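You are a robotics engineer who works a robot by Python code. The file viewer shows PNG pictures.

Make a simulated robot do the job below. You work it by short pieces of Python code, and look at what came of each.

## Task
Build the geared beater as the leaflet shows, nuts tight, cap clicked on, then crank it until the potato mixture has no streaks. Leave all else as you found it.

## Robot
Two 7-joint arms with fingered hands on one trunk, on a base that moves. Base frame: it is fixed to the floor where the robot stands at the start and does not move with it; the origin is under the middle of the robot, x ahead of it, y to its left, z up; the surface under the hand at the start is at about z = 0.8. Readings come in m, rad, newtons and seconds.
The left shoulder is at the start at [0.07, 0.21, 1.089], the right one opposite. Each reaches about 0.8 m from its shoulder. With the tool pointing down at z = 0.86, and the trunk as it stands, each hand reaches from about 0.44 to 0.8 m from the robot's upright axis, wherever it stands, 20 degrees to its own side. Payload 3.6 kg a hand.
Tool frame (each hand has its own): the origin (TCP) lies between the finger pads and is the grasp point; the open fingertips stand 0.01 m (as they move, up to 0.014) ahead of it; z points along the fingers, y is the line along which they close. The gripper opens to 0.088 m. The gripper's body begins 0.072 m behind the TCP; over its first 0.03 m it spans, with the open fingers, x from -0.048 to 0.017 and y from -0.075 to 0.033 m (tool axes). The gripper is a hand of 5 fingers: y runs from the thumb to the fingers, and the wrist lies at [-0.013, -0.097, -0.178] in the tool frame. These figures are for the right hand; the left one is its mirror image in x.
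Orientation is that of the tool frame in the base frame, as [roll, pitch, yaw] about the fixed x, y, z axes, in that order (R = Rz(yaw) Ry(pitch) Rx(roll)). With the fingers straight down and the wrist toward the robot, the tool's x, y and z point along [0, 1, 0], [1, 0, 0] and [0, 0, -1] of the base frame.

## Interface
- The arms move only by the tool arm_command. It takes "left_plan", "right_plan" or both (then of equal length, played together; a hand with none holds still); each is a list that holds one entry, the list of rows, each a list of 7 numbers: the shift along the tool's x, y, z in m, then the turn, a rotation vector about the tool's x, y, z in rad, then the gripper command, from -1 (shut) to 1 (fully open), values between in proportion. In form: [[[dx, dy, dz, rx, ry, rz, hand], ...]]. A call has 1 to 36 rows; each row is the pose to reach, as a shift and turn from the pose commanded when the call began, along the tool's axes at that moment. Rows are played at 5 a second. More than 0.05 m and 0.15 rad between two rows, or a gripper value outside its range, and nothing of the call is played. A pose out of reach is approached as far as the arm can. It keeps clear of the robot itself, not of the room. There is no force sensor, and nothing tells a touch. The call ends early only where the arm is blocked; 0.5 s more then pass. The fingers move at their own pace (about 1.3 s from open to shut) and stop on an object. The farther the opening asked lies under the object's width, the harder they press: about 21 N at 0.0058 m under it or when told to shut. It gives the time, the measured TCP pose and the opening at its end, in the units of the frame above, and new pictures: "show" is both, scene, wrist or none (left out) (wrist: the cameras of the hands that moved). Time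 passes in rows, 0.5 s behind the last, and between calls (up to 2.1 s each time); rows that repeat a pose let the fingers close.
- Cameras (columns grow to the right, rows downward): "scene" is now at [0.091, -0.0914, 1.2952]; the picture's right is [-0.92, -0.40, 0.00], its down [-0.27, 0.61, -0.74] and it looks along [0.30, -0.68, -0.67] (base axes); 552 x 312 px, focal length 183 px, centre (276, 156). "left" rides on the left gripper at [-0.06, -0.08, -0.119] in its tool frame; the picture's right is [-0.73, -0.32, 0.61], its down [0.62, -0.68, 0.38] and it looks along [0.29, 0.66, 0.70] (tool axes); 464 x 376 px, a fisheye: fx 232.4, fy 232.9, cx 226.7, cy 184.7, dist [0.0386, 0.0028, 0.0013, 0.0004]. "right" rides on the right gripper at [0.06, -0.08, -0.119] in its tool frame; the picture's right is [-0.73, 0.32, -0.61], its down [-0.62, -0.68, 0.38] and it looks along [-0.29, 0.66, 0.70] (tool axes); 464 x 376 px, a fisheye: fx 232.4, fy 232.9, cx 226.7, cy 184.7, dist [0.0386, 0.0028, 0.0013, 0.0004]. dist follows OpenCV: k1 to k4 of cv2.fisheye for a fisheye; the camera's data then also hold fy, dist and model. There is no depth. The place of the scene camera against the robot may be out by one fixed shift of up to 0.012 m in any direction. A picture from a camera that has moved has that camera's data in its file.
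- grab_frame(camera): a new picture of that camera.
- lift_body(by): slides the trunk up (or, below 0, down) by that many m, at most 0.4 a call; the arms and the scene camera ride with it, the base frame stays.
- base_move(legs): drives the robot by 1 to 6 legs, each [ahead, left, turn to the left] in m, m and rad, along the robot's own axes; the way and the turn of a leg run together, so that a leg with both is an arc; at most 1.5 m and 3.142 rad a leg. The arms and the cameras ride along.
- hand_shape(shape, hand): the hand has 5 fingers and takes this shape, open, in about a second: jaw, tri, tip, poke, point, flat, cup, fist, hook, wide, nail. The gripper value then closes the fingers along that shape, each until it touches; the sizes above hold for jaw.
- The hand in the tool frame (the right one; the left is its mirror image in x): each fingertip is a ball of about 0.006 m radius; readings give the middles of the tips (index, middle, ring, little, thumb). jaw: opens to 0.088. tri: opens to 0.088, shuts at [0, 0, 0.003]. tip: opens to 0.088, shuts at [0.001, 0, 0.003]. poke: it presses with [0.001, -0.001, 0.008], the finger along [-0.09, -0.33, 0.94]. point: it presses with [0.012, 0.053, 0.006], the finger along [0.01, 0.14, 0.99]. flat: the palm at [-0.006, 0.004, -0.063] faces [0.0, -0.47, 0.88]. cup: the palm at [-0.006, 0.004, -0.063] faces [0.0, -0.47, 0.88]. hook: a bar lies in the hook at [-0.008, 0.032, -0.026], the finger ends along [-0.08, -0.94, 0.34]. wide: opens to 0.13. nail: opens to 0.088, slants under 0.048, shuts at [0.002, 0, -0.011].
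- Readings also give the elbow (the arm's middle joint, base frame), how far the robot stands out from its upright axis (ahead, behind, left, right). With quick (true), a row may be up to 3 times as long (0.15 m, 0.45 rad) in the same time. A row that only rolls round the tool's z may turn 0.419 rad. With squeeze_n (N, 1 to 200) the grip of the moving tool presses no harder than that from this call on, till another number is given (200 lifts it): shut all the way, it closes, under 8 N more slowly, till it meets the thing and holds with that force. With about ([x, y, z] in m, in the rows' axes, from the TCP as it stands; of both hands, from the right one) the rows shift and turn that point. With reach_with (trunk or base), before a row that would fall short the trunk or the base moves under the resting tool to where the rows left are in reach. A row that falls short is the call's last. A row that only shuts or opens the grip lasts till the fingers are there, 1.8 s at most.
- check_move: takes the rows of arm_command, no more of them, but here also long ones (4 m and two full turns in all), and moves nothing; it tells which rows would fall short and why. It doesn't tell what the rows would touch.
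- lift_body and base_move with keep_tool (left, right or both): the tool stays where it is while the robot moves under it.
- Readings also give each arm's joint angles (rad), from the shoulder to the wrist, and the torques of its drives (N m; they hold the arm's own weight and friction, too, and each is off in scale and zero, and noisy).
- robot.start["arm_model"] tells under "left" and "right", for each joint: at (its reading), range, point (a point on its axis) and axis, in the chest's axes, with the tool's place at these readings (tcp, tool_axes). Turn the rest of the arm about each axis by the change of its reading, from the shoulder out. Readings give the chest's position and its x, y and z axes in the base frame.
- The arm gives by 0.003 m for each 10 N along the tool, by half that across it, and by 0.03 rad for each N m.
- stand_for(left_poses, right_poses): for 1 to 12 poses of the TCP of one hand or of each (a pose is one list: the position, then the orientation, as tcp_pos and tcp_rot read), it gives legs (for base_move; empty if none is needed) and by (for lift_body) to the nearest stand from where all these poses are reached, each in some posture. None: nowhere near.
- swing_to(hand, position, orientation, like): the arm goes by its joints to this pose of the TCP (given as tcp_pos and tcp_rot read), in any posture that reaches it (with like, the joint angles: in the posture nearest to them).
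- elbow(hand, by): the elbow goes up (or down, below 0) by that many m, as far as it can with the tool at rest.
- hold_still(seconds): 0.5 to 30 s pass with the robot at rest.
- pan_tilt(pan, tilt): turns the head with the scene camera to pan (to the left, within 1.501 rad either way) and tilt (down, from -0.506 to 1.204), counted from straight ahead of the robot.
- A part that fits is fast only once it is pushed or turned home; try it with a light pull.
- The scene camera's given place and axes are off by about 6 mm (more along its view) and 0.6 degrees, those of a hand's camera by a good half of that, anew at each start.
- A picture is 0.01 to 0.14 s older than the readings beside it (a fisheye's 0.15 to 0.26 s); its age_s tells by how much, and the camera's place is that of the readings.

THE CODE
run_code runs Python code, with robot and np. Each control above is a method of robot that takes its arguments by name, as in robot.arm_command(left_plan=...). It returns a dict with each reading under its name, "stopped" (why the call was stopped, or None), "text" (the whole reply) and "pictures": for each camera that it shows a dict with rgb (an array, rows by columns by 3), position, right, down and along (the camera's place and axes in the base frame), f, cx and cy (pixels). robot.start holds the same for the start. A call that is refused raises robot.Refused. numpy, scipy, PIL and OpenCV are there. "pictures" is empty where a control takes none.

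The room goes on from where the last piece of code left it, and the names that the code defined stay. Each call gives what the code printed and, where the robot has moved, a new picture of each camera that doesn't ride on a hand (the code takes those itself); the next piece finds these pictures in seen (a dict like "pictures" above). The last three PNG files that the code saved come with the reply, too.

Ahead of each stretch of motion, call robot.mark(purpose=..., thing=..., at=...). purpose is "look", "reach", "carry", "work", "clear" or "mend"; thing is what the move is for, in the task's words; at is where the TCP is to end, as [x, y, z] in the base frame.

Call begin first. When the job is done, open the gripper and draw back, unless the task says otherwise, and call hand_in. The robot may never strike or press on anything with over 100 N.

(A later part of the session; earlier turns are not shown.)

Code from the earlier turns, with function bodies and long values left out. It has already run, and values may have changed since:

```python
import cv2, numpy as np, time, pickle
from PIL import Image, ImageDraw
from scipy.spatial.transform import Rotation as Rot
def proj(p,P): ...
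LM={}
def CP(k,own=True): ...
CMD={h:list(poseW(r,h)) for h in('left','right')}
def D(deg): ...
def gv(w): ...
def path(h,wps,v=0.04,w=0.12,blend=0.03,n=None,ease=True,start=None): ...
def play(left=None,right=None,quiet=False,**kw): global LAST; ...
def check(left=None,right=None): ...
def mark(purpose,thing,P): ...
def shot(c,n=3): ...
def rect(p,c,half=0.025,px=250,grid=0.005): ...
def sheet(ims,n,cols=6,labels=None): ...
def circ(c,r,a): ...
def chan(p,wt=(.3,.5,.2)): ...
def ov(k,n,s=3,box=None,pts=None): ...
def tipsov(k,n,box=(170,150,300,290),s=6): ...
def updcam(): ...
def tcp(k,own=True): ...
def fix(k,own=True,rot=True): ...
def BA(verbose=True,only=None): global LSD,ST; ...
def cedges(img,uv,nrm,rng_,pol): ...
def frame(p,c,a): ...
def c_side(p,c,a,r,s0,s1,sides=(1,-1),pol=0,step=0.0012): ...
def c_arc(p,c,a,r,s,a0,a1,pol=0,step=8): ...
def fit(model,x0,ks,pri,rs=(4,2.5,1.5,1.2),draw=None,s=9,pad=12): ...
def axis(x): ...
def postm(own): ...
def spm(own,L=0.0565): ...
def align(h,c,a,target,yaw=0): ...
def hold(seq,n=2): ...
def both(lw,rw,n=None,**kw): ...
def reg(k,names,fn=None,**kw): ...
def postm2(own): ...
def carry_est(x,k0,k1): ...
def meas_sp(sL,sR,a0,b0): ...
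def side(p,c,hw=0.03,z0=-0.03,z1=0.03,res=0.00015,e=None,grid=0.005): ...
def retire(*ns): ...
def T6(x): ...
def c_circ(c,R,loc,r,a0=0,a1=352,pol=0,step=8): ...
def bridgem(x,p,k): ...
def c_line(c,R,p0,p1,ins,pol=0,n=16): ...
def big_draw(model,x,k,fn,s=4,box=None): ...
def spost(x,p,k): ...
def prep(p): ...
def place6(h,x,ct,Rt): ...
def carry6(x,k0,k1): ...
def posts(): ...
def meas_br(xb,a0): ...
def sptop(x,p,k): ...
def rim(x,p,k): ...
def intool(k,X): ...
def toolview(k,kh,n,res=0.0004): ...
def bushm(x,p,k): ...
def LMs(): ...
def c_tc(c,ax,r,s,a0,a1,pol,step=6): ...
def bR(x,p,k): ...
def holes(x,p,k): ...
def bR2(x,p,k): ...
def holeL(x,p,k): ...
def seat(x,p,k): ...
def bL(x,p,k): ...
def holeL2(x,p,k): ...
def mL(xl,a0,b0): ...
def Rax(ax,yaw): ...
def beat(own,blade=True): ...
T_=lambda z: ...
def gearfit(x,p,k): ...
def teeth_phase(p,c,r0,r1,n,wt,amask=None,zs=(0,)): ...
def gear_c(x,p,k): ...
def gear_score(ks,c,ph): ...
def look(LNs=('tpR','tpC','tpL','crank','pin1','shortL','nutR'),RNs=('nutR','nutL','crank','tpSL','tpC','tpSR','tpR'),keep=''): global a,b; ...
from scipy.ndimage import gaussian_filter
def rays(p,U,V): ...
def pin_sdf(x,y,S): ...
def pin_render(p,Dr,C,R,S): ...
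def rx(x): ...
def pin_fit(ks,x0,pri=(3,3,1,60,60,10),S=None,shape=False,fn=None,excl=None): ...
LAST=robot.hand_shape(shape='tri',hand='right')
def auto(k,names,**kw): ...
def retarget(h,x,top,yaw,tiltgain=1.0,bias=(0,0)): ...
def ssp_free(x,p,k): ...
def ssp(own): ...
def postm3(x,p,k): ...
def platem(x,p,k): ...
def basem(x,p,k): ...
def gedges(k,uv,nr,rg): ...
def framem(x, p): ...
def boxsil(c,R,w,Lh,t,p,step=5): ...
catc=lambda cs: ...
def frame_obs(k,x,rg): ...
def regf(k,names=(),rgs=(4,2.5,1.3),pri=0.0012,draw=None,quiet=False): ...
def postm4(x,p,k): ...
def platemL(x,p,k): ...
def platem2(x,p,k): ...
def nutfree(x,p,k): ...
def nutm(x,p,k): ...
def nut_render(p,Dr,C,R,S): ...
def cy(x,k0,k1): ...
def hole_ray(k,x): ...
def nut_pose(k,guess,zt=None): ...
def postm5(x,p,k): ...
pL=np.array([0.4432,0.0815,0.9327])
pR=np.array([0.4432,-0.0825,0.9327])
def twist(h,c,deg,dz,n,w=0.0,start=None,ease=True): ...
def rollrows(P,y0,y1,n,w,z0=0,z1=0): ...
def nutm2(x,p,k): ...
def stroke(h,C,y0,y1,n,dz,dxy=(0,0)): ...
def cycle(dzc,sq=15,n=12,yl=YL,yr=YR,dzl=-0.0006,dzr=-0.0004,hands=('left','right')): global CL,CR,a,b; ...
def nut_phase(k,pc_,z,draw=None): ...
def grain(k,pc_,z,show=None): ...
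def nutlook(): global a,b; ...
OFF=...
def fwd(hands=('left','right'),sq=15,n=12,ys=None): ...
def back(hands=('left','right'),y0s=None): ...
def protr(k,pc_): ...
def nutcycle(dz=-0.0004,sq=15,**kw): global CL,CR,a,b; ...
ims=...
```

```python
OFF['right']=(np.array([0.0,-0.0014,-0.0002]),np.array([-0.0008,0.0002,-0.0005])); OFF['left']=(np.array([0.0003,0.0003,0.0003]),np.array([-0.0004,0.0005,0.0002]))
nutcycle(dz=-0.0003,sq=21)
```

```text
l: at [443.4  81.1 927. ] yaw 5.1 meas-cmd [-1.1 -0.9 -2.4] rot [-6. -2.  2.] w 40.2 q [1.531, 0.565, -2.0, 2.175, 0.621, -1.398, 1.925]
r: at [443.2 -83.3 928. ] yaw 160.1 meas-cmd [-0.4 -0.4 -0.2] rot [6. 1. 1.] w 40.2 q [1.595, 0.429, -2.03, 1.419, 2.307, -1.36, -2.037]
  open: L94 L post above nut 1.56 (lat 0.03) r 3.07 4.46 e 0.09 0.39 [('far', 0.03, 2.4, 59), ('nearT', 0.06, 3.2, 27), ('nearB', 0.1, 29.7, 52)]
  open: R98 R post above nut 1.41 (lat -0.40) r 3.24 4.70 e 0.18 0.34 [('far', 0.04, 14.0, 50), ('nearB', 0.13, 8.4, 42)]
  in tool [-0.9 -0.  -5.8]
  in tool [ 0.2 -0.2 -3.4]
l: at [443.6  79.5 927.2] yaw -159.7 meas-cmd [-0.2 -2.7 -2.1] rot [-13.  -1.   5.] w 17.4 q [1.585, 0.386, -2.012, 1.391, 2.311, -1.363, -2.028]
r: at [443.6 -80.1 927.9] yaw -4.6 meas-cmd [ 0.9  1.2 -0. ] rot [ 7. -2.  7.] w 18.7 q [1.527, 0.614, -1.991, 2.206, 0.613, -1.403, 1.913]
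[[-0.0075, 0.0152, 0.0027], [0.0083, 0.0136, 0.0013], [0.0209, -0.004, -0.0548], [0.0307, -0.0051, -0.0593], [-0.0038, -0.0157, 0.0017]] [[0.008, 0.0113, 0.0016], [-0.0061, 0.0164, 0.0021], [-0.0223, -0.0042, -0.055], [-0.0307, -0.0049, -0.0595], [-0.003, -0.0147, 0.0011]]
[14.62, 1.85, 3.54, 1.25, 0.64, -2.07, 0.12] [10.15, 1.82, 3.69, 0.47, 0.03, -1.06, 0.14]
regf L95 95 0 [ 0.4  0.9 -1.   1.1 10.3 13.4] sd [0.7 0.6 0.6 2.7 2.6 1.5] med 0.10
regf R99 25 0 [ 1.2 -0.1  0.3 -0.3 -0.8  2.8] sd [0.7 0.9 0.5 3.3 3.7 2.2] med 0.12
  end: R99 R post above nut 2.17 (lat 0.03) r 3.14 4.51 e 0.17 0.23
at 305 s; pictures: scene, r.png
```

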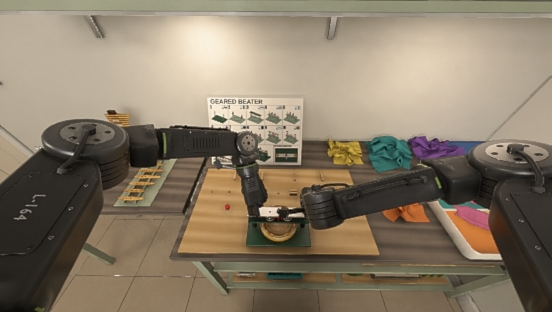

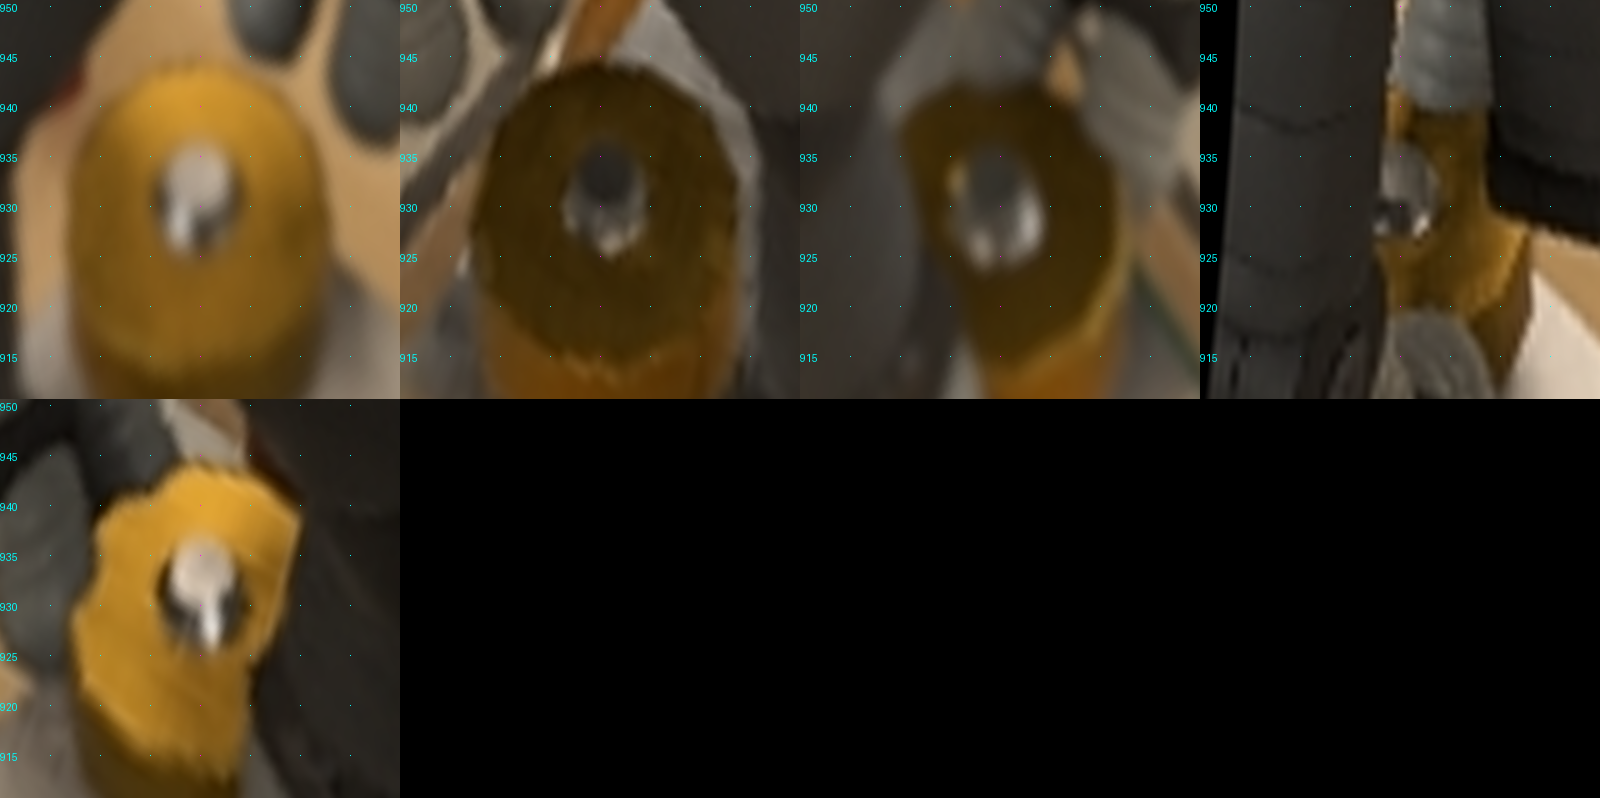

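```python
back(y0s=dict(left=-45,right=75))
a=shot('L',5); b=shot('R',5); regf(a,[],pri=0.002); regf(b,[],pri=0.002)
for k in (a,b):
    for nm,p_ in(('L',pL),('R',pR)): print(k,nm,protr(k,p_),nut_phase(k,p_,0.9312))
for k,p_ in((a,pL),(b,pR)): print('  in tool',intool(k,np.r_[p_[:2],0.9313]))
sheet([side(CP(k),p_,0.02,-0.028,0.014,res=0.0001) for k,p_ in[(a,pL),(b,pR),(a,pR),(b,pL)]],'r.png',4)
sheet([ov(a,None,2,pts={}),ov(b,None,2,pts={})],'ab.png',2)
```

```text
l: at [443.3  81.7 927.2] yaw -45.1 meas-cmd [-1.2 -0.3 -2.2] rot [-3.  3. -2.] w 40.3 q [1.63, 0.777, -2.08, 2.128, 0.778, -0.672, 0.955]
r: at [443.7 -82.7 927.3] yaw 75.1 meas-cmd [ 0.1  0.2 -0.9] rot [10.  0.  1.] w 39.5 q [1.74, 0.78, -2.204, 1.972, 1.67, -0.407, -0.274]
regf L96 62 0 [ -1.6   0.4  -2.   -1.4 -17.2  -0. ] sd [1.4 0.9 0.7 3.6 6.7 2.1] med 0.17
regf R100 41 0 [ 2.  -0.5 -0.7 -1.9  2.1 -0.1] sd [1.  0.9 0.9 3.5 3.6 2.6] med 0.11
L96 L post above nut 1.99 (lat -0.06) r 3.14 4.36 e 0.26 0.48 [('far', 0.35, 24.1, 30), ('nearT', 0.2, 3.9, 29), ('nearB', 0.14, 7.0, 48)]
L96 R post above nut 2.02 (lat -0.00) r 2.92 4.34 e 0.28 0.50 [('far', 0.31, 1.2, 32), ('nearT', 0.08, 18.8, 42), ('nearB', 0.32, 14.0, 27)]
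R100 L post above nut 1.60 (lat -0.17) r 2.92 4.50 e 0.38 0.45 [('far', 0.37, 4.8, 27), ('nearT', 0.08, 1.2, 30), ('nearB', 0.47, 5.9, 25)]
R100 R post above nut 2.06 (lat -0.00) r 2.92 4.37 e 0.19 0.29 [('far', 0.09, 22.1, 61), ('nearT', 0.27, 24.5, 30), ('nearB', 0.15, 22.0, 45)]
  in tool [ 0.6  0.4 -4.6]
  in tool [ 1.   0.  -3.6]
at 309 s; pictures: scene, r.png, ab.png
```

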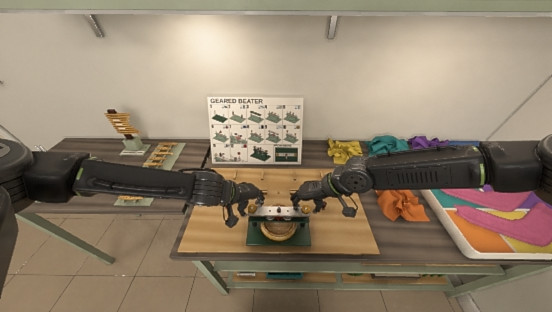

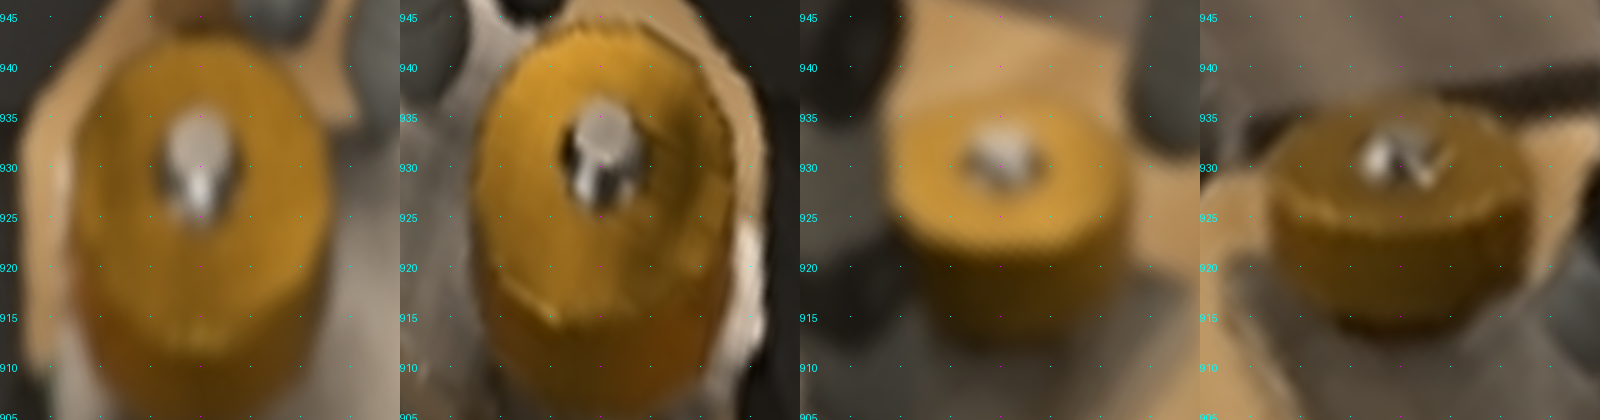

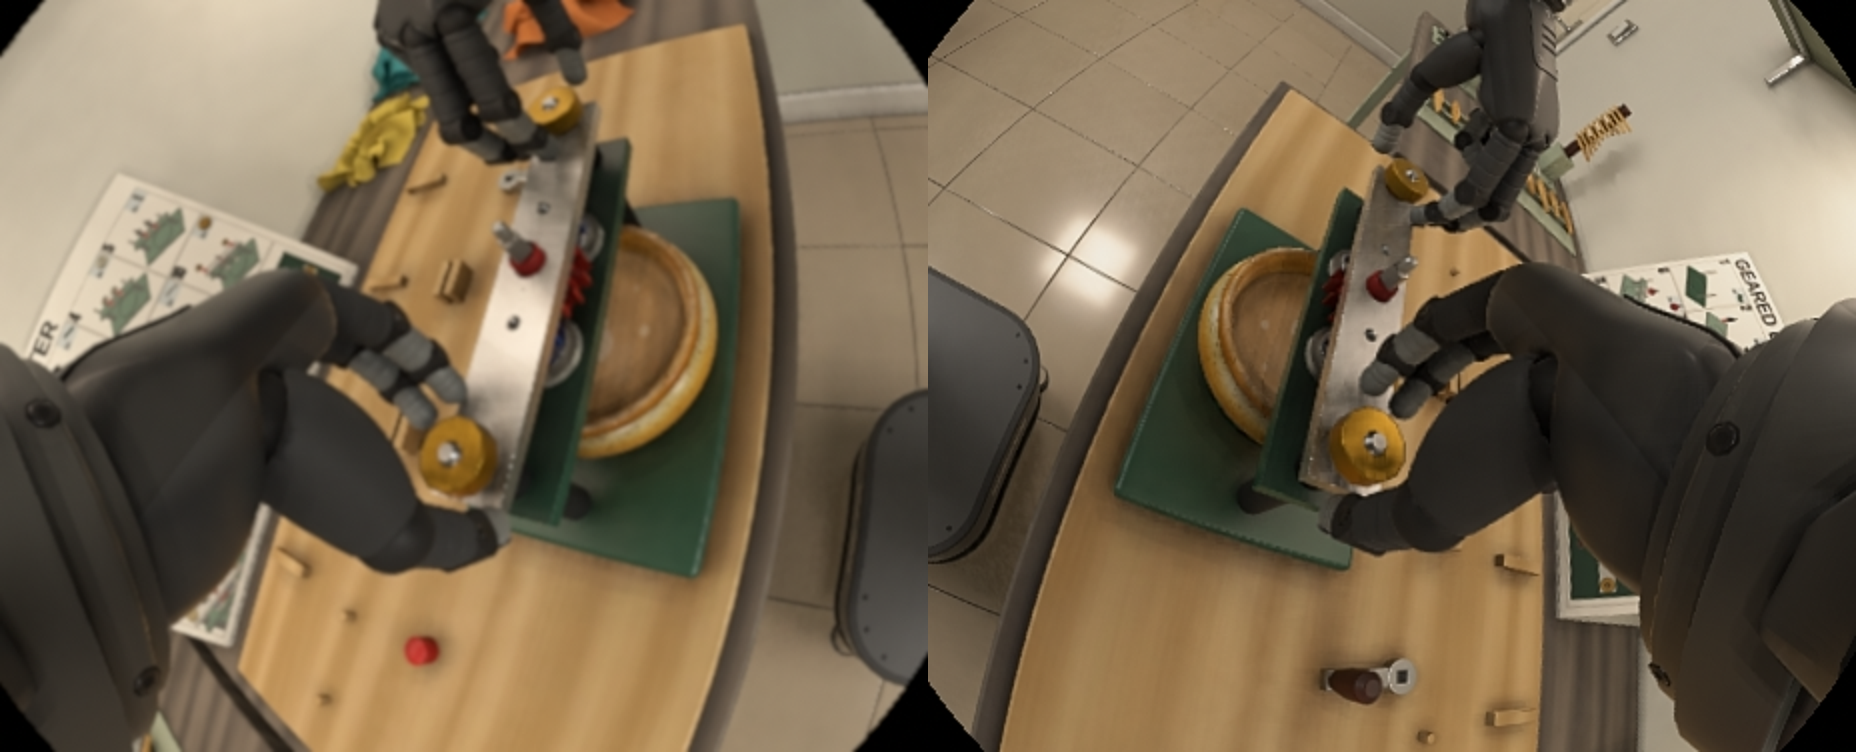

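```python
A0,B0=a,b
OFF['left']=(OFF['left'][0]+[0,0,0.0008],OFF['left'][0]+[0,0,0.0008]); OFF['right']=(OFF['right'][0]+[-0.0003,0.0,0.0004],OFF['right'][0]+[-0.0003,0.0,0.0004])
fwd(sq=21,n=7,ys=dict(left=(-45,-90),right=(75,30)))
mark('clear','thumb nuts',CMD['right'][0]+[0,0,0.018])
play(**{h:hold([(CMD[h][0],CMD[h][1],0.038),(CMD[h][0]+[0,0,0.006],CMD[h][1],0.042),(CMD[h][0]+[0,0,0.018],CMD[h][1],0.042)],1) for h in('left','right')})
a=shot('L',5); b=shot('R',5); regf(a,[],pri=0.001); regf(b,[],pri=0.001)
for k in (a,b):
    for nm,p_ in(('L',pL),('R',pR)): print(k,nm,protr(k,p_),nut_phase(k,p_,0.9312))
ims=[Image.fromarray(np.clip(np.array(rect(CP(k),np.r_[p_[:2],0.9312],0.017,450,0))*1.5,0,255).astype(np.uint8)) for k,p_ in[(A0,pL),(a,pL),(B0,pL),(b,pL),(B0,pR),(b,pR),(A0,pR),(a,pR)]]
sheet(ims,'r.png',4)
```

```text
l: at [448.5  82.5 927.2] yaw -89.2 meas-cmd [ 4.1  0.4 -3. ] rot [-9. -8. 14.] w 17.5 q [1.623, 0.731, -2.049, 1.843, 1.963, -0.581, -0.778]
r: at [440.5 -80.  928.6] yaw 30.6 meas-cmd [-2.7  2.9 -0. ] rot [13. -0. 11.] w 16.4 q [1.454, 0.838, -1.906, 2.203, 0.618, -0.934, 1.197]
[[-0.0049, 0.0172, 0.0044], [0.0093, 0.0105, 0.0031], [0.0216, -0.0042, -0.0554], [0.0307, -0.005, -0.0595], [-0.0053, -0.0152, 0.0021]] [[0.0085, 0.0111, 0.0011], [-0.0069, 0.0158, 0.0044], [-0.021, -0.0048, -0.0552], [-0.0312, -0.0052, -0.059], [-0.0019, -0.0168, 0.0018]]
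[10.55, -0.4, 4.27, 4.08, 0.97, -1.11, -0.07] [10.73, 4.2, 5.59, -3.22, -1.26, -1.75, 0.07]
l: at [444.   80.1 945.8] yaw -90.1 meas-cmd [-0.5 -2.  -2.4] rot [-3. -3. -1.] w 41.5 q [1.651, 0.744, -2.026, 1.868, 1.974, -0.621, -0.766]
r: at [442.6 -84.3 946.1] yaw 30.0 meas-cmd [-0.7 -1.4 -0.5] rot [ 8. -3.  1.] w 41.8 q [1.491, 0.853, -1.887, 2.225, 0.674, -0.962, 1.18]
regf L97 85 0 [-0.1 -0.2 -1.   0.8 -3.7 -0.9] sd [0.7 0.5 0.6 1.9 2.6 1.5] med 0.17
regf R101 48 0 [ 0.1  0.4 -0.1  0.3 -0.4  0.1] sd [0.5 0.5 0.4 1.7 1.9 1.6] med 0.09
L97 L post above nut 2.35 (lat 0.18) r 2.90 4.35 e 0.22 0.24 [('far', 0.14, 19.0, 49), ('nearT', 0.28, 29.9, 25), ('nearB', 0.14, 24.1, 44)]
L97 R post above nut 2.18 (lat -0.20) r 3.72 4.35 e 0.34 0.27 [('far', 0.02, 16.2, 44), ('nearT', 0.11, 1.7, 46), ('nearB', 0.36, 2.6, 26)]
R101 L post above nut 2.55 (lat -0.16) r 2.88 3.98 e 0.15 0.27 [('far', 0.23, 28.5, 36), ('nearT', 0.14, 9.6, 23), ('nearB', 0.28, 15.2, 25)]
R101 R post above nut 2.01 (lat 0.01) r 2.95 4.41 e 0.14 0.17 [('far', 0.06, 8.0, 62), ('nearT', 0.12, 6.2, 34), ('nearB', 0.15, 10.9, 49)]
at 315 s; pictures: scene, r.png
```

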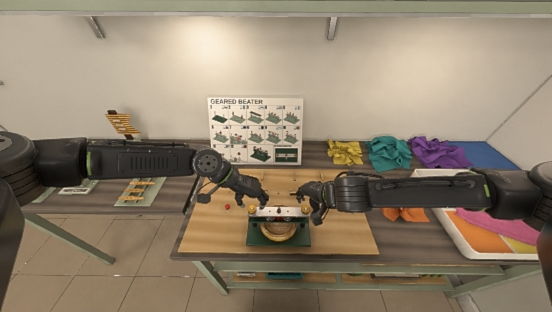

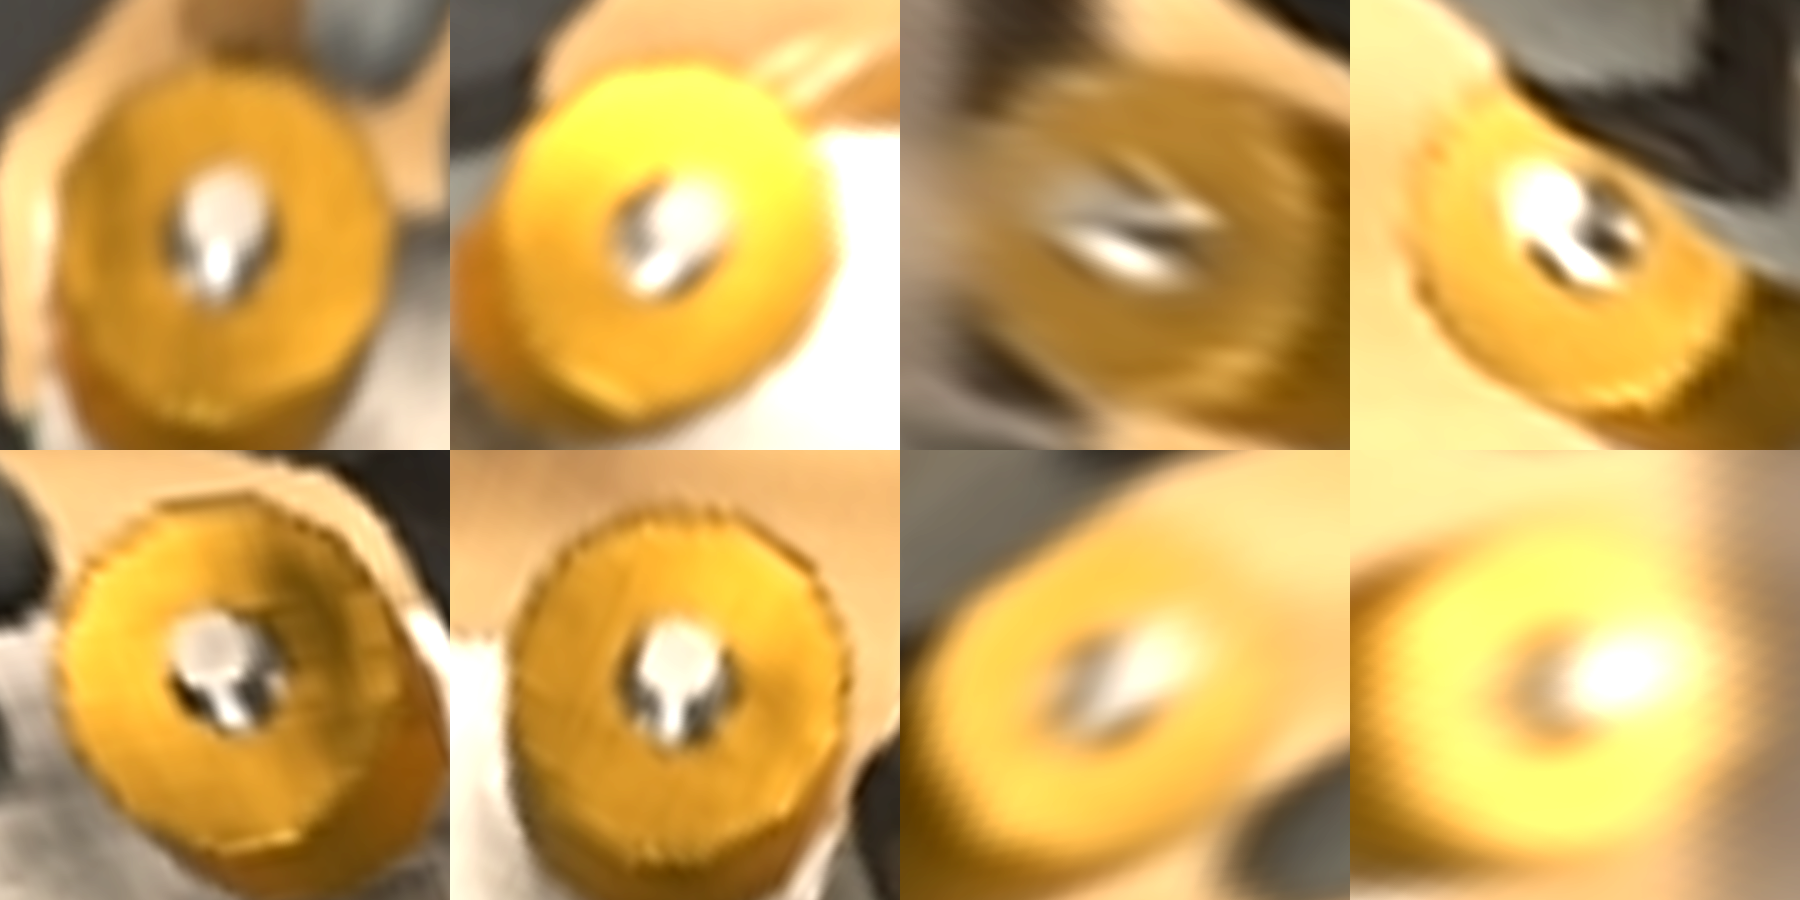

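```python
A0,B0=a,b
HL,HR=[CMD[h][0].copy() for h in('left','right')]
out={}
for h,H,y0,dd in(('left',HL,-90,np.array([0.0,0.0008,0])),('right',HR,30,np.array([0.0002,0.0005,0]))):
    C=H+[0,0,-0.018]+dd
    s=[(C+[0,0,0.009],D(y0),0.038),(C+[0,0,0.002],D(y0),0.034)]+stroke(h,C,y0,y0-35,6,0,(0,0)); out[h]=hold(s,1)
mark('work','thumb nuts',out['right'][-1][0]); play(**out,squeeze_n=21)
print(LAST['left_fingertips'],LAST['right_fingertips'])
mark('clear','thumb nuts',HR)
out={h:hold([(CMD[h][0],CMD[h][1],0.038)]+path(h,[(H+[0,0,-0.012],D(y0-22),0.042),(H,D(y0),0.042)],n=6,blend=0.004),2) for h,H,y0 in(('left',HL,-90),('right',HR,30))}
play(**out)
a=shot('L',5); b=shot('R',5); regf(a,[],pri=0.001); regf(b,[],pri=0.001)
for k,nm,p_ in((a,'L',pL),(b,'L',pL),(b,'R',pR)): print(k,nm,protr(k,p_),nut_phase(k,p_,0.9312))
ims=[Image.fromarray(np.clip(np.array(rect(CP(k),np.r_[p_[:2],0.9312],0.017,450,0))*1.3,0,255).astype(np.uint8)) for k,p_ in[(A0,pL),(a,pL),(B0,pL),(b,pL),(B0,pR),(b,pR),(A0,pR),(a,pR)]]
sheet(ims,'r.png',4)
```

```text
l: at [443.2  83.9 927.9] yaw -124.7 meas-cmd [-1.2  1.1 -2.3] rot [-9. -6.  6.] w 19.0 q [1.501, 0.618, -1.864, 1.604, 2.183, -1.065, -1.471]
r: at [443.6 -82.  927.8] yaw -4.6 meas-cmd [ 0.1  0.4 -0.8] rot [ 2. -2.  7.] w 14.6 q [1.511, 0.63, -1.969, 2.21, 0.609, -1.415, 1.888]
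[[-0.0073, 0.015, 0.0028], [0.0092, 0.0164, 0.0019], [0.0215, -0.0032, -0.0541], [0.0316, -0.0054, -0.0585], [-0.0085, -0.0121, 0.0013]] [[0.0082, 0.0128, 0.0031], [-0.0076, 0.015, 0.0029], [-0.0216, -0.0038, -0.0546], [-0.0315, -0.0049, -0.0581], [-0.0067, -0.0148, 0.001]]
l: at [442.6  81.9 946.4] yaw -90.1 meas-cmd [-1.9 -0.1 -1.8] rot [-3. -5. -2.] w 41.8 q [1.618, 0.756, -1.995, 1.862, 1.951, -0.639, -0.766]
r: at [442.  -82.9 945.7] yaw 30.0 meas-cmd [-1.3 -0.  -0.9] rot [ 3. -3.  1.] w 41.0 q [1.655, 0.789, -2.084, 2.218, 0.646, -0.887, 1.316]
regf L98 88 0 [ 0.4  0.8 -0.9  2.9 -3.4 -9.7] sd [0.7 0.7 0.8 3.  2.7 1.8] med 0.17
regf R102 47 0 [ 0.3  0.6 -0.8  0.8 -0.3 -2.7] sd [0.6 0.6 0.4 2.  1.9 3.2] med 0.11
L98 L post above nut 1.97 (lat 0.00) r 3.01 4.42 e 0.13 0.34 [('far', 0.18, 19.5, 48), ('nearT', 0.12, 1.5, 24), ('nearB', 0.19, 22.2, 52)]
R102 L post above nut 1.86 (lat 0.76) r 2.95 5.03 e 0.08 0.34 [('far', 0.22, 22.7, 29), ('nearT', 0.12, 9.5, 31), ('nearB', 0.07, 2.7, 34)]
R102 R post above nut 1.87 (lat 0.03) r 2.98 4.33 e 0.16 0.29 [('far', 0.14, 13.6, 62), ('nearT', 0.36, 8.8, 27), ('nearB', 0.2, 13.8, 48)]
at 321 s; pictures: scene, r.png
```

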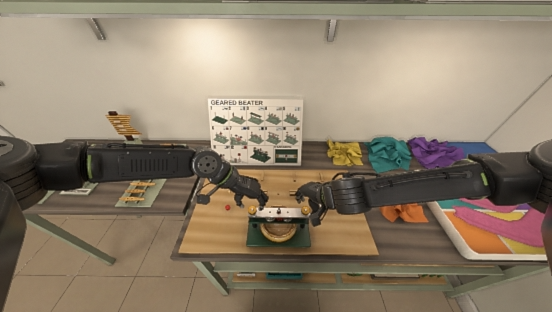

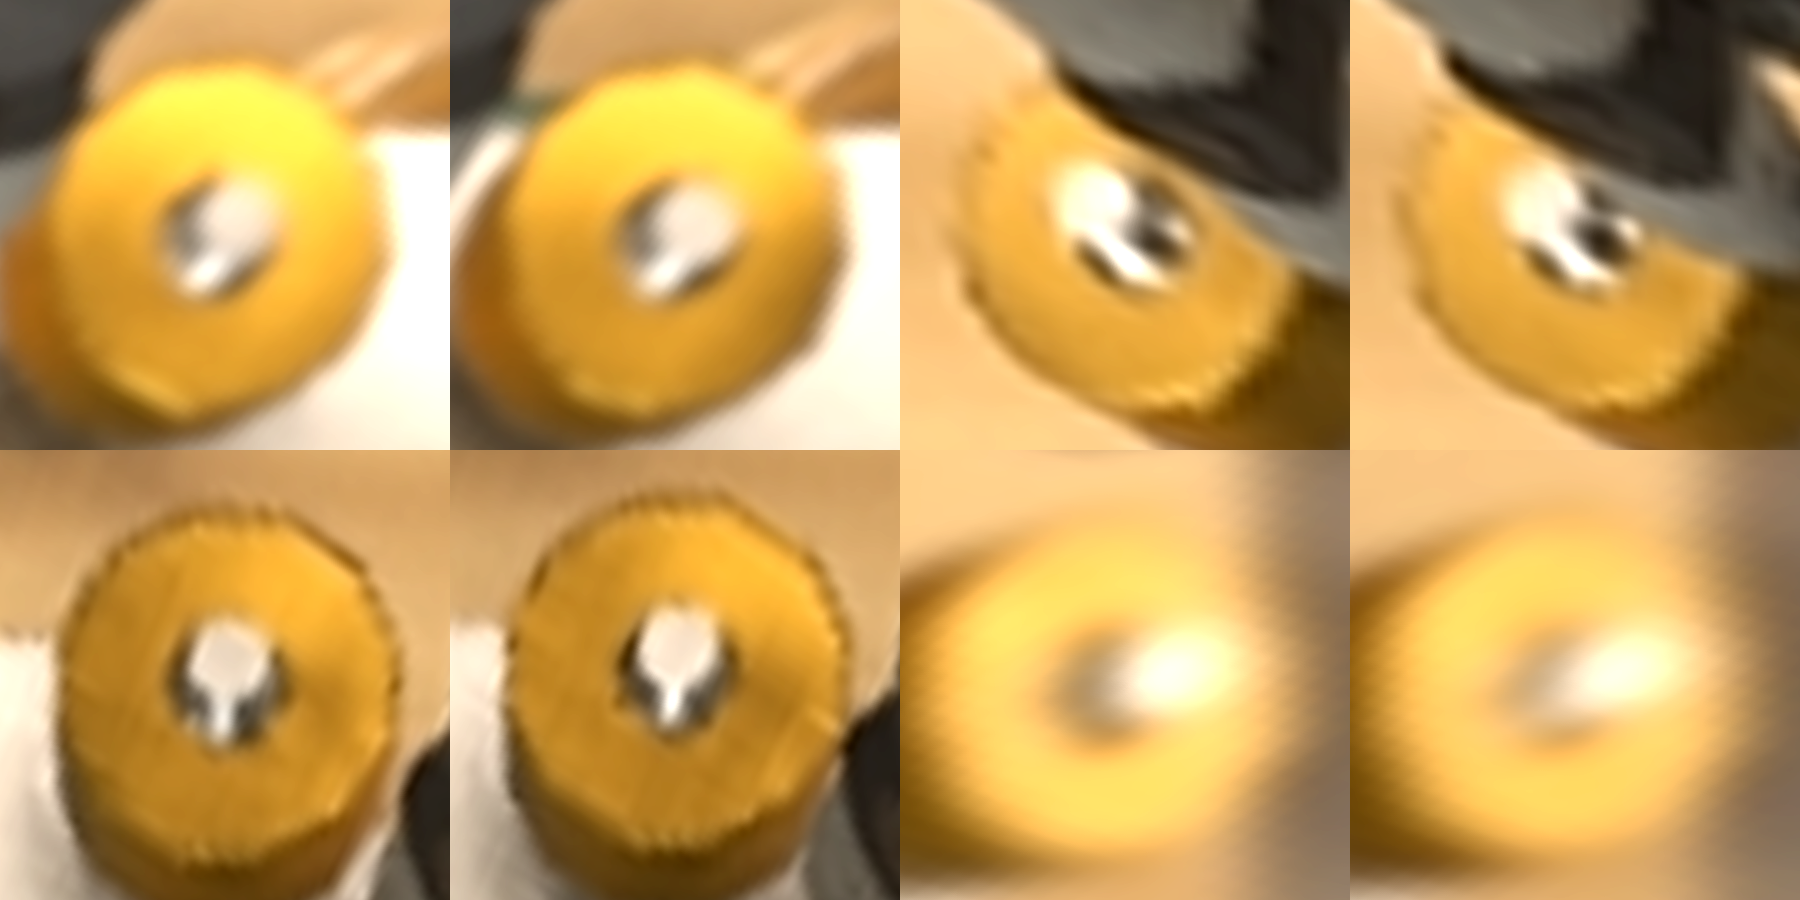

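```python
ck=LM['crank']
ims=[rect(CP('R100'),ck+[-0.02,0,0],0.04,600),rect(CP('R64'),ck+[-0.02,0,0],0.04,600),side(CP('R59'),ck+[-0.022,-0.002,0],0.045,-0.025,0.05,res=0.00015,e=(0.996,0.087,0))]
g=np.array([0.4429,-0.0006,0.936])
ims+=[rect(CP('R99'),g,0.015,600),rect(CP(b),g,0.015,600),side(CP('R99'),g,0.015,-0.024,0.016,res=0.00007)]
sheet(ims,'r.png',3)
ims=[side(CP(k),g,0.012,-0.024,0.016,res=0.00007) for k in ['R74','R100','L96',a,'R64']]
sheet(ims,'s.png',5,['R74','R100','L96',a,'R64'])
```

```text
at 321 s; pictures: r.png, s.png
```

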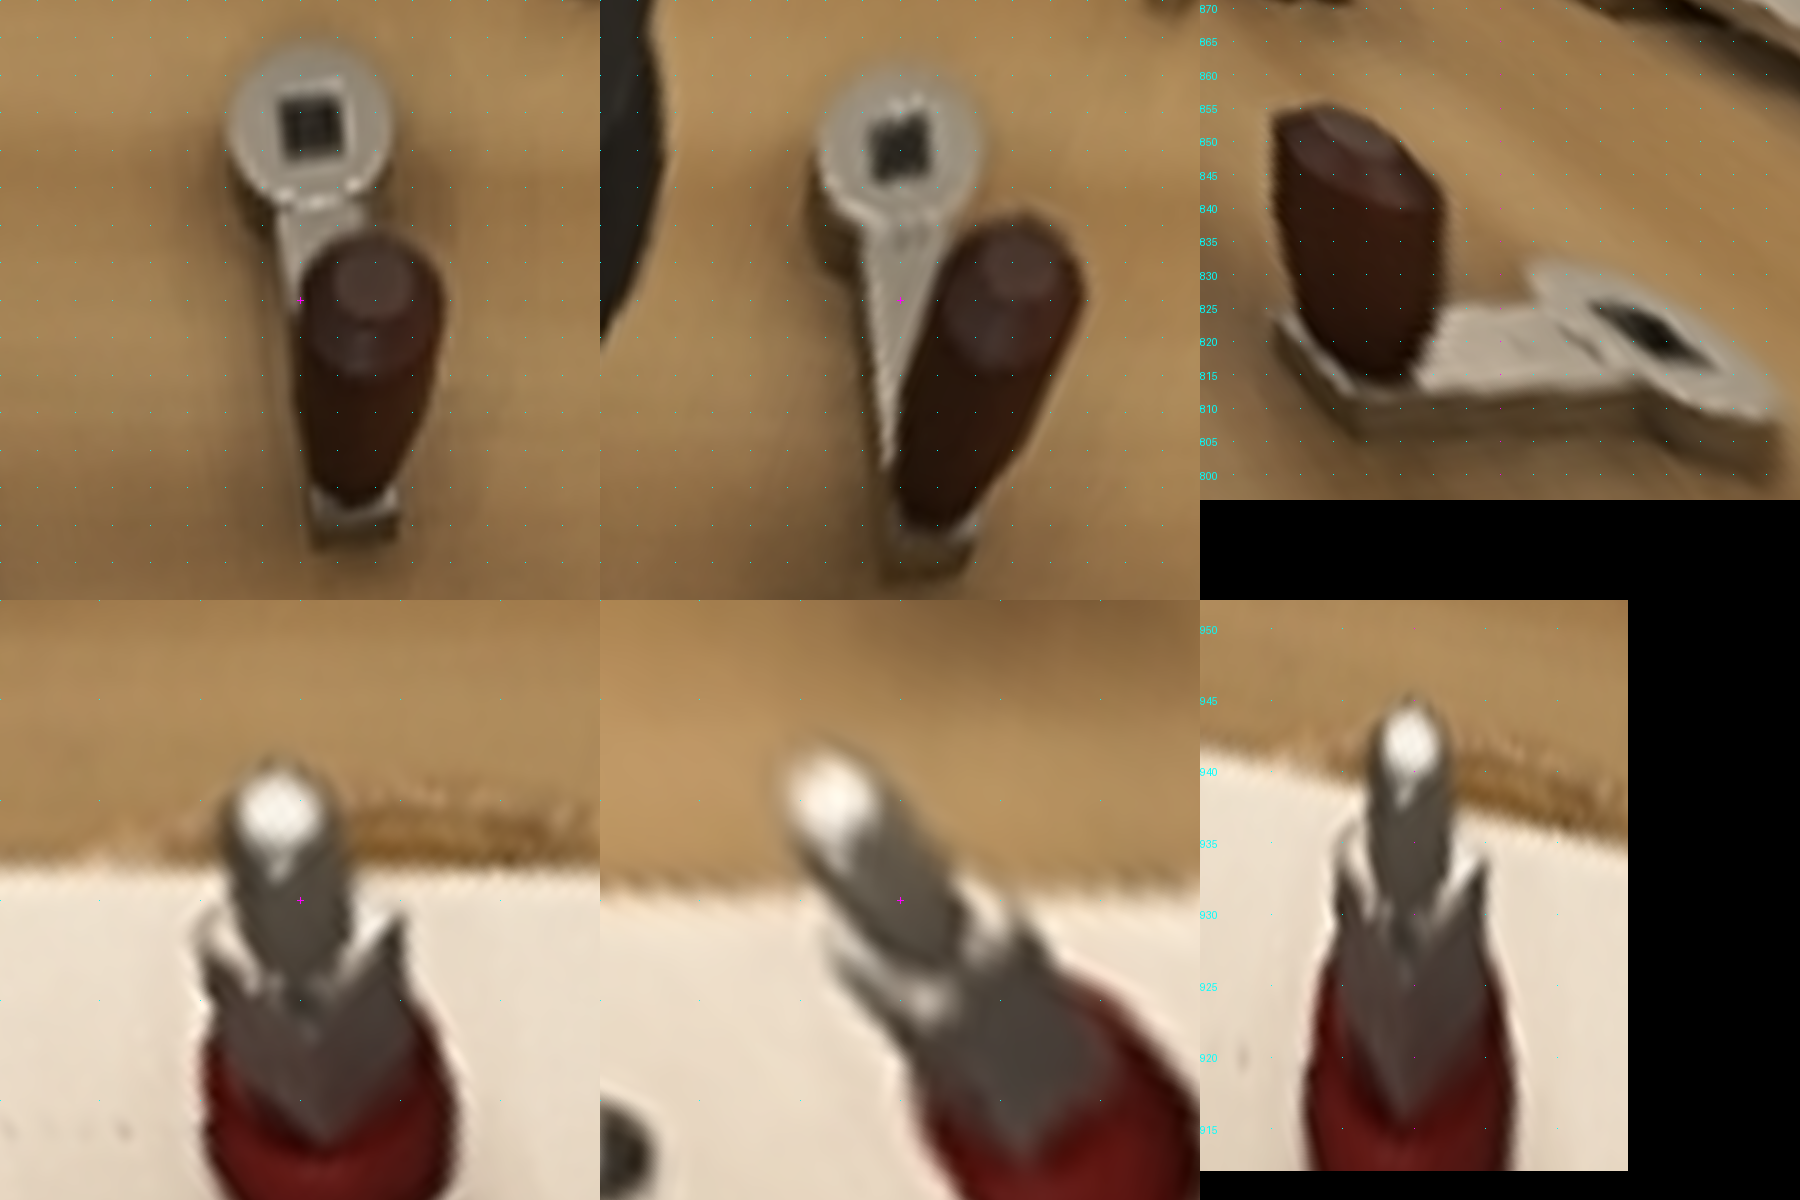

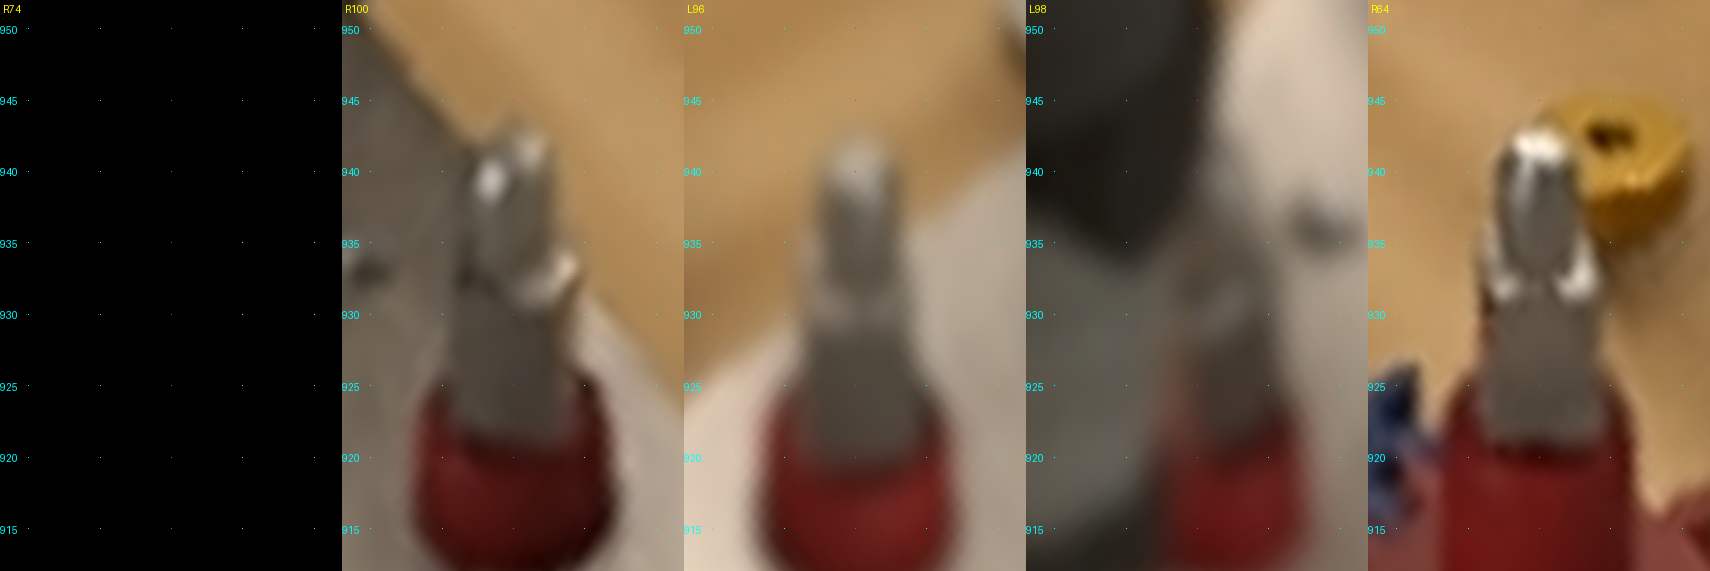

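```python
def sq_render(p,Dr,x):
    # x: cx,cy,ang,half,zhub,ztop ; classes: square/stud, hub
    o=(p['position']*1e3-np.array([x[0],x[1],0])); Q=Rot.from_euler('z',x[2],degrees=True).as_matrix(); o=Q.T@o; d=Dr@Q; sg=lambda s:1/(1+np.exp(np.clip(s/0.08,-30,30)))
    def sl(zs):
        t=(zs[:,None,None]-o[2])/d[None,...,2]; return o[0]+t*d[None,...,0],o[1]+t*d[None,...,1]
    X,Y=sl(np.linspace(x[4],x[5],40)); s=np.maximum(abs(X),abs(Y))-x[3]; sq=sg(s.min(0))
    X,Y=sl(np.linspace(916.9,x[4],16)); hub=sg(np.hypot(X,Y).min(0)-7.0)
    return sq,hub*(1-sq)
def sq_fit(ks,x0,pri,fn=None):
    x0=np.array(x0,float); dat={}; ss=2
    for k in ks:
        p=CP(k); uv=proj(p,np.array([[x0[0]*1e-3+i*.008,x0[1]*1e-3+j*.008,z] for i in(-1,1) for j in(-1,1) for z in(.917,.930)]))
        lo=np.floor(uv.min(0)).astype(int)-1; hi=np.ceil(uv.max(0)).astype(int)+1; im=p['rgb'][lo[1]:hi[1],lo[0]:hi[0]].astype(float); hh,ww=im.shape[:2]
        U,V=np.meshgrid(lo[0]+(np.arange(ww*ss)+.5)/ss-.5,lo[1]+(np.arange(hh*ss)+.5)/ss-.5)
        Dr=rays(p,U,V); v=np.array([x0[0],x0[1],0])*1e-3-p['position']; v[2]=0; t=np.linalg.norm(v)/(Dr@(v/np.linalg.norm(v))); zz=(p['position'][2]+t*Dr[...,2]).reshape(hh,ss,ww,ss).mean((1,3))
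        dat[k]=dict(p=p,im=im,Dr=Dr,bl=0.65 if k[0]=='R' else 1.35,w=(zz<0.9265)*1.0)
    n=len(ks)
    def cls(x,i):
        q=dat[ks[i]]; y=x[:6].copy(); y[:2]+=x[6+2*i:8+2*i]; hh,ww=q['im'].shape[:2]; f=lambda A:gaussian_filter(A,q['bl']*ss).reshape(hh,ss,ww,ss).mean((1,3))
        s,h=sq_render(q['p'],q['Dr'],y); s=f(s);h=f(h); return np.stack([s,h,1-s-h],-1)
    def res(x,i,ret=False):
        q=dat[ks[i]]; A=cls(x,i); w=q['w'].reshape(-1,1); col=np.linalg.lstsq(A.reshape(-1,3)*w,q['im'].reshape(-1,3)*w,rcond=None)[0]
        return A@col if ret else ((A@col-q['im'])*q['w'][...,None]).ravel()/12
    xp=np.r_[x0,np.zeros(2*n)]; pr=np.r_[pri,[.6]*(2*n)]; sc=np.r_[1,1,8,1,1,1,[1]*(2*n)]
    f=lambda z:np.concatenate([res(xp+z*sc,i) for i in range(n)]+[z*sc/pr*3])
    z=np.zeros(len(xp))
    for it in range(7):
        e=f(z); J=np.stack([(f(z+np.eye(len(z))[i]*.05)-e)/.05 for i in range(len(z))],1); w=1/(1+e**2/2); w[-len(z):]=1; Hh=J.T@(J*w[:,None]); z=z-np.linalg.solve(Hh,J.T@(w*e))
    x=xp+z*sc; print(ks,np.round(x,2).tolist(),'sd',np.round(np.sqrt(np.diag(np.linalg.inv(Hh)))[:6]*sc[:6]*3,2))
    if fn:
        ims=[]
        for i,k in enumerate(ks):
            for A in(dat[k]['im'],res(x,i,True)):
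                I=Image.fromarray(np.clip(A*1.3,0,255).astype(np.uint8)); s=300/max(I.size); ims.append(I.resize((int(I.width*s),int(I.height*s)),Image.BICUBIC))
        sheet(ims,fn,6)
    return x
for k in ['R95','R97','R99','R101','R102','L94']:
    sq_fit([k],[443,-0.6,47,4,923,934],[1,1,15,.05,.7,.01])
xg=sq_fit(['R97','R99','R101','R102','L94','R100'],[443,-0.6,47,4,923,934],[1,1,15,.2,.7,.01],fn='p.png')
```

```text
['R95'] [442.13, -0.32, 53.24, 3.96, 923.7, 934.0, -0.31, 0.1] sd [0.52 0.52 4.09 0.05 0.33 0.01]
['R97'] [442.28, -0.29, 52.08, 3.97, 924.51, 934.0, -0.26, 0.11] sd [0.52 0.52 4.51 0.05 0.39 0.01]
['R99'] [442.11, -0.5, 49.41, 3.97, 923.72, 934.0, -0.32, 0.04] sd [0.52 0.52 4.74 0.05 0.36 0.01]
['R101'] [442.05, -1.06, 45.28, 3.98, 923.33, 934.0, -0.34, -0.17] sd [0.52 0.52 6.09 0.05 0.29 0.01]
['R102'] [442.35, -0.98, 48.46, 3.99, 922.6, 934.0, -0.23, -0.14] sd [0.52 0.52 5.44 0.05 0.21 0.01]
['L94'] [441.41, -0.46, 44.2, 3.96, 923.34, 934.0, -0.57, 0.05] sd [0.52 0.52 8.41 0.05 0.36 0.01]
['R97', 'R99', 'R101', 'R102', 'L94', 'R100'] [441.82, -0.78, 53.07, 3.26, 923.16, 934.0, 0.17, 0.61, -0.06, 0.32, -0.12, -0.45, 0.23, -0.36, -1.06, 0.41, 0.42, -0.59] sd [0.24 0.24 3.36 0.09 0.12 0.01]
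at 321 s; pictures: p.png
```

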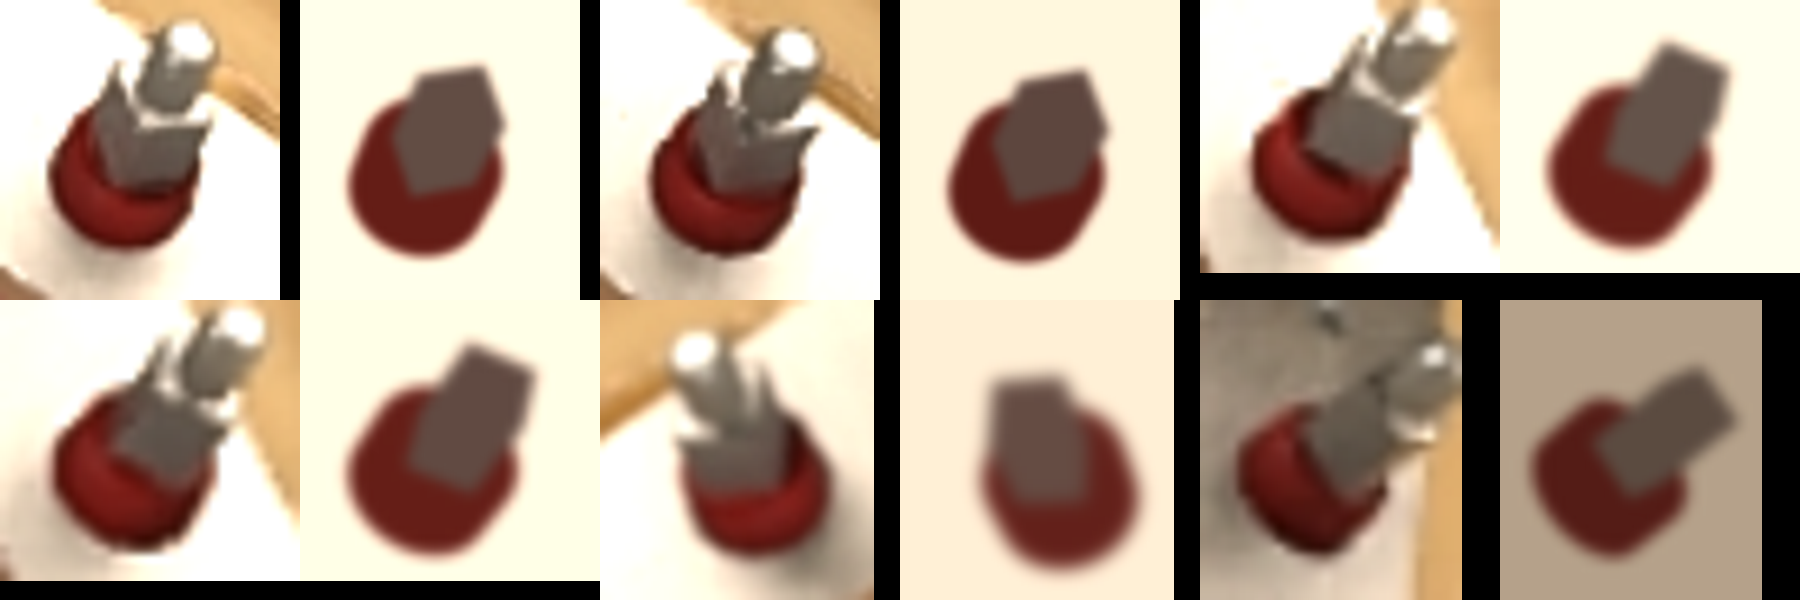

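```python
fix(a);fix(b)
ck=LM['crank'].copy(); YC=94.7
rs=path('right',[((0.455,-0.09,0.955),D(36),0.04),((0.545,-0.15,0.915),D(82),0.036),(ck+[0,0,0.05],D(YC),None),(ck+[0,0,0.0115],None,None)],v=0.03,w=0.135,blend=0.02)
ls=path('left',[((0.449,0.095,0.955),D(-87),0.04),((0.478,0.17,0.945),D(-70),0.032)],n=7)
print(len(rs)); check(left=ls,right=rs)
mark('reach','crank',ck+[0,0,0.0115])
play(left=ls,right=hold(rs,2))
a=shot('L'); b=shot('R'); regf(a,['crank'],pri=0.0008); regf(b,['crank'],pri=0.0008)
print(np.round(tcp(b)[0]*1e3,1),intool(b,ck))
sheet([ov(a,None,2,pts={}),ov(b,None,2,pts={})],'ab.png',2)
sheet([rect(CP(b),ck+[-0.015,0,0],0.035,800),side(CP(b),ck,0.03,-0.025,0.025,res=0.0001)],'r.png',2)
```

```text
fix L98 [-1.3 -0.7 -1.2] [ -0.1  -8.8 -10.4]
fix R102 [ 0.4 -0.2 -0.1] [ 4.2 -3.4 -3.9]
11
every row is in reach
left fingertips at the last pose, as now bent (base frame): [[0.375, -0.385, 0.941], [0.389, -0.385, 0.941], [0.403, -0.351, 0.99], [0.413, -0.35, 0.996], [0.382, -0.33, 0.942]]
right fingertips at the last pose, as now bent (base frame): [[0.343, -0.668, 0.829], [0.358, -0.672, 0.829], [0.362, -0.707, 0.879], [0.371, -0.71, 0.884], [0.336, -0.722, 0.83]]
l: at [477.  168.5 942.9] yaw -69.2 meas-cmd [-1.  -1.5 -2.1] rot [-4. 10. 14.] w 32.9 q [1.658, 0.96, -2.063, 1.85, 1.88, -0.565, -0.585]
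r: at [ 554.1 -160.   830.5] yaw 95.0 meas-cmd [-2.1 -0.1 -2.2] rot [3. 3. 4.] w 36.0 q [1.244, 0.574, -1.787, 0.997, 2.293, -0.969, -1.588]
regf L99 77 0 [-0.3  0.2 -0.   1.  -1.1 -0.8] sd [0.5 0.5 0.5 1.8 1.7 1.5] med 0.16
regf R103 43 0 [ 2.3 -0.9  1.2  0.   0.6 -1.3] sd [0.5 0.9 0.5 1.6 1.8 1.9] med 0.13
[ 554.5 -160.8  832. ] [-1.8  0.6 10.7]
at 324 s; pictures: scene, ab.png, r.png
```

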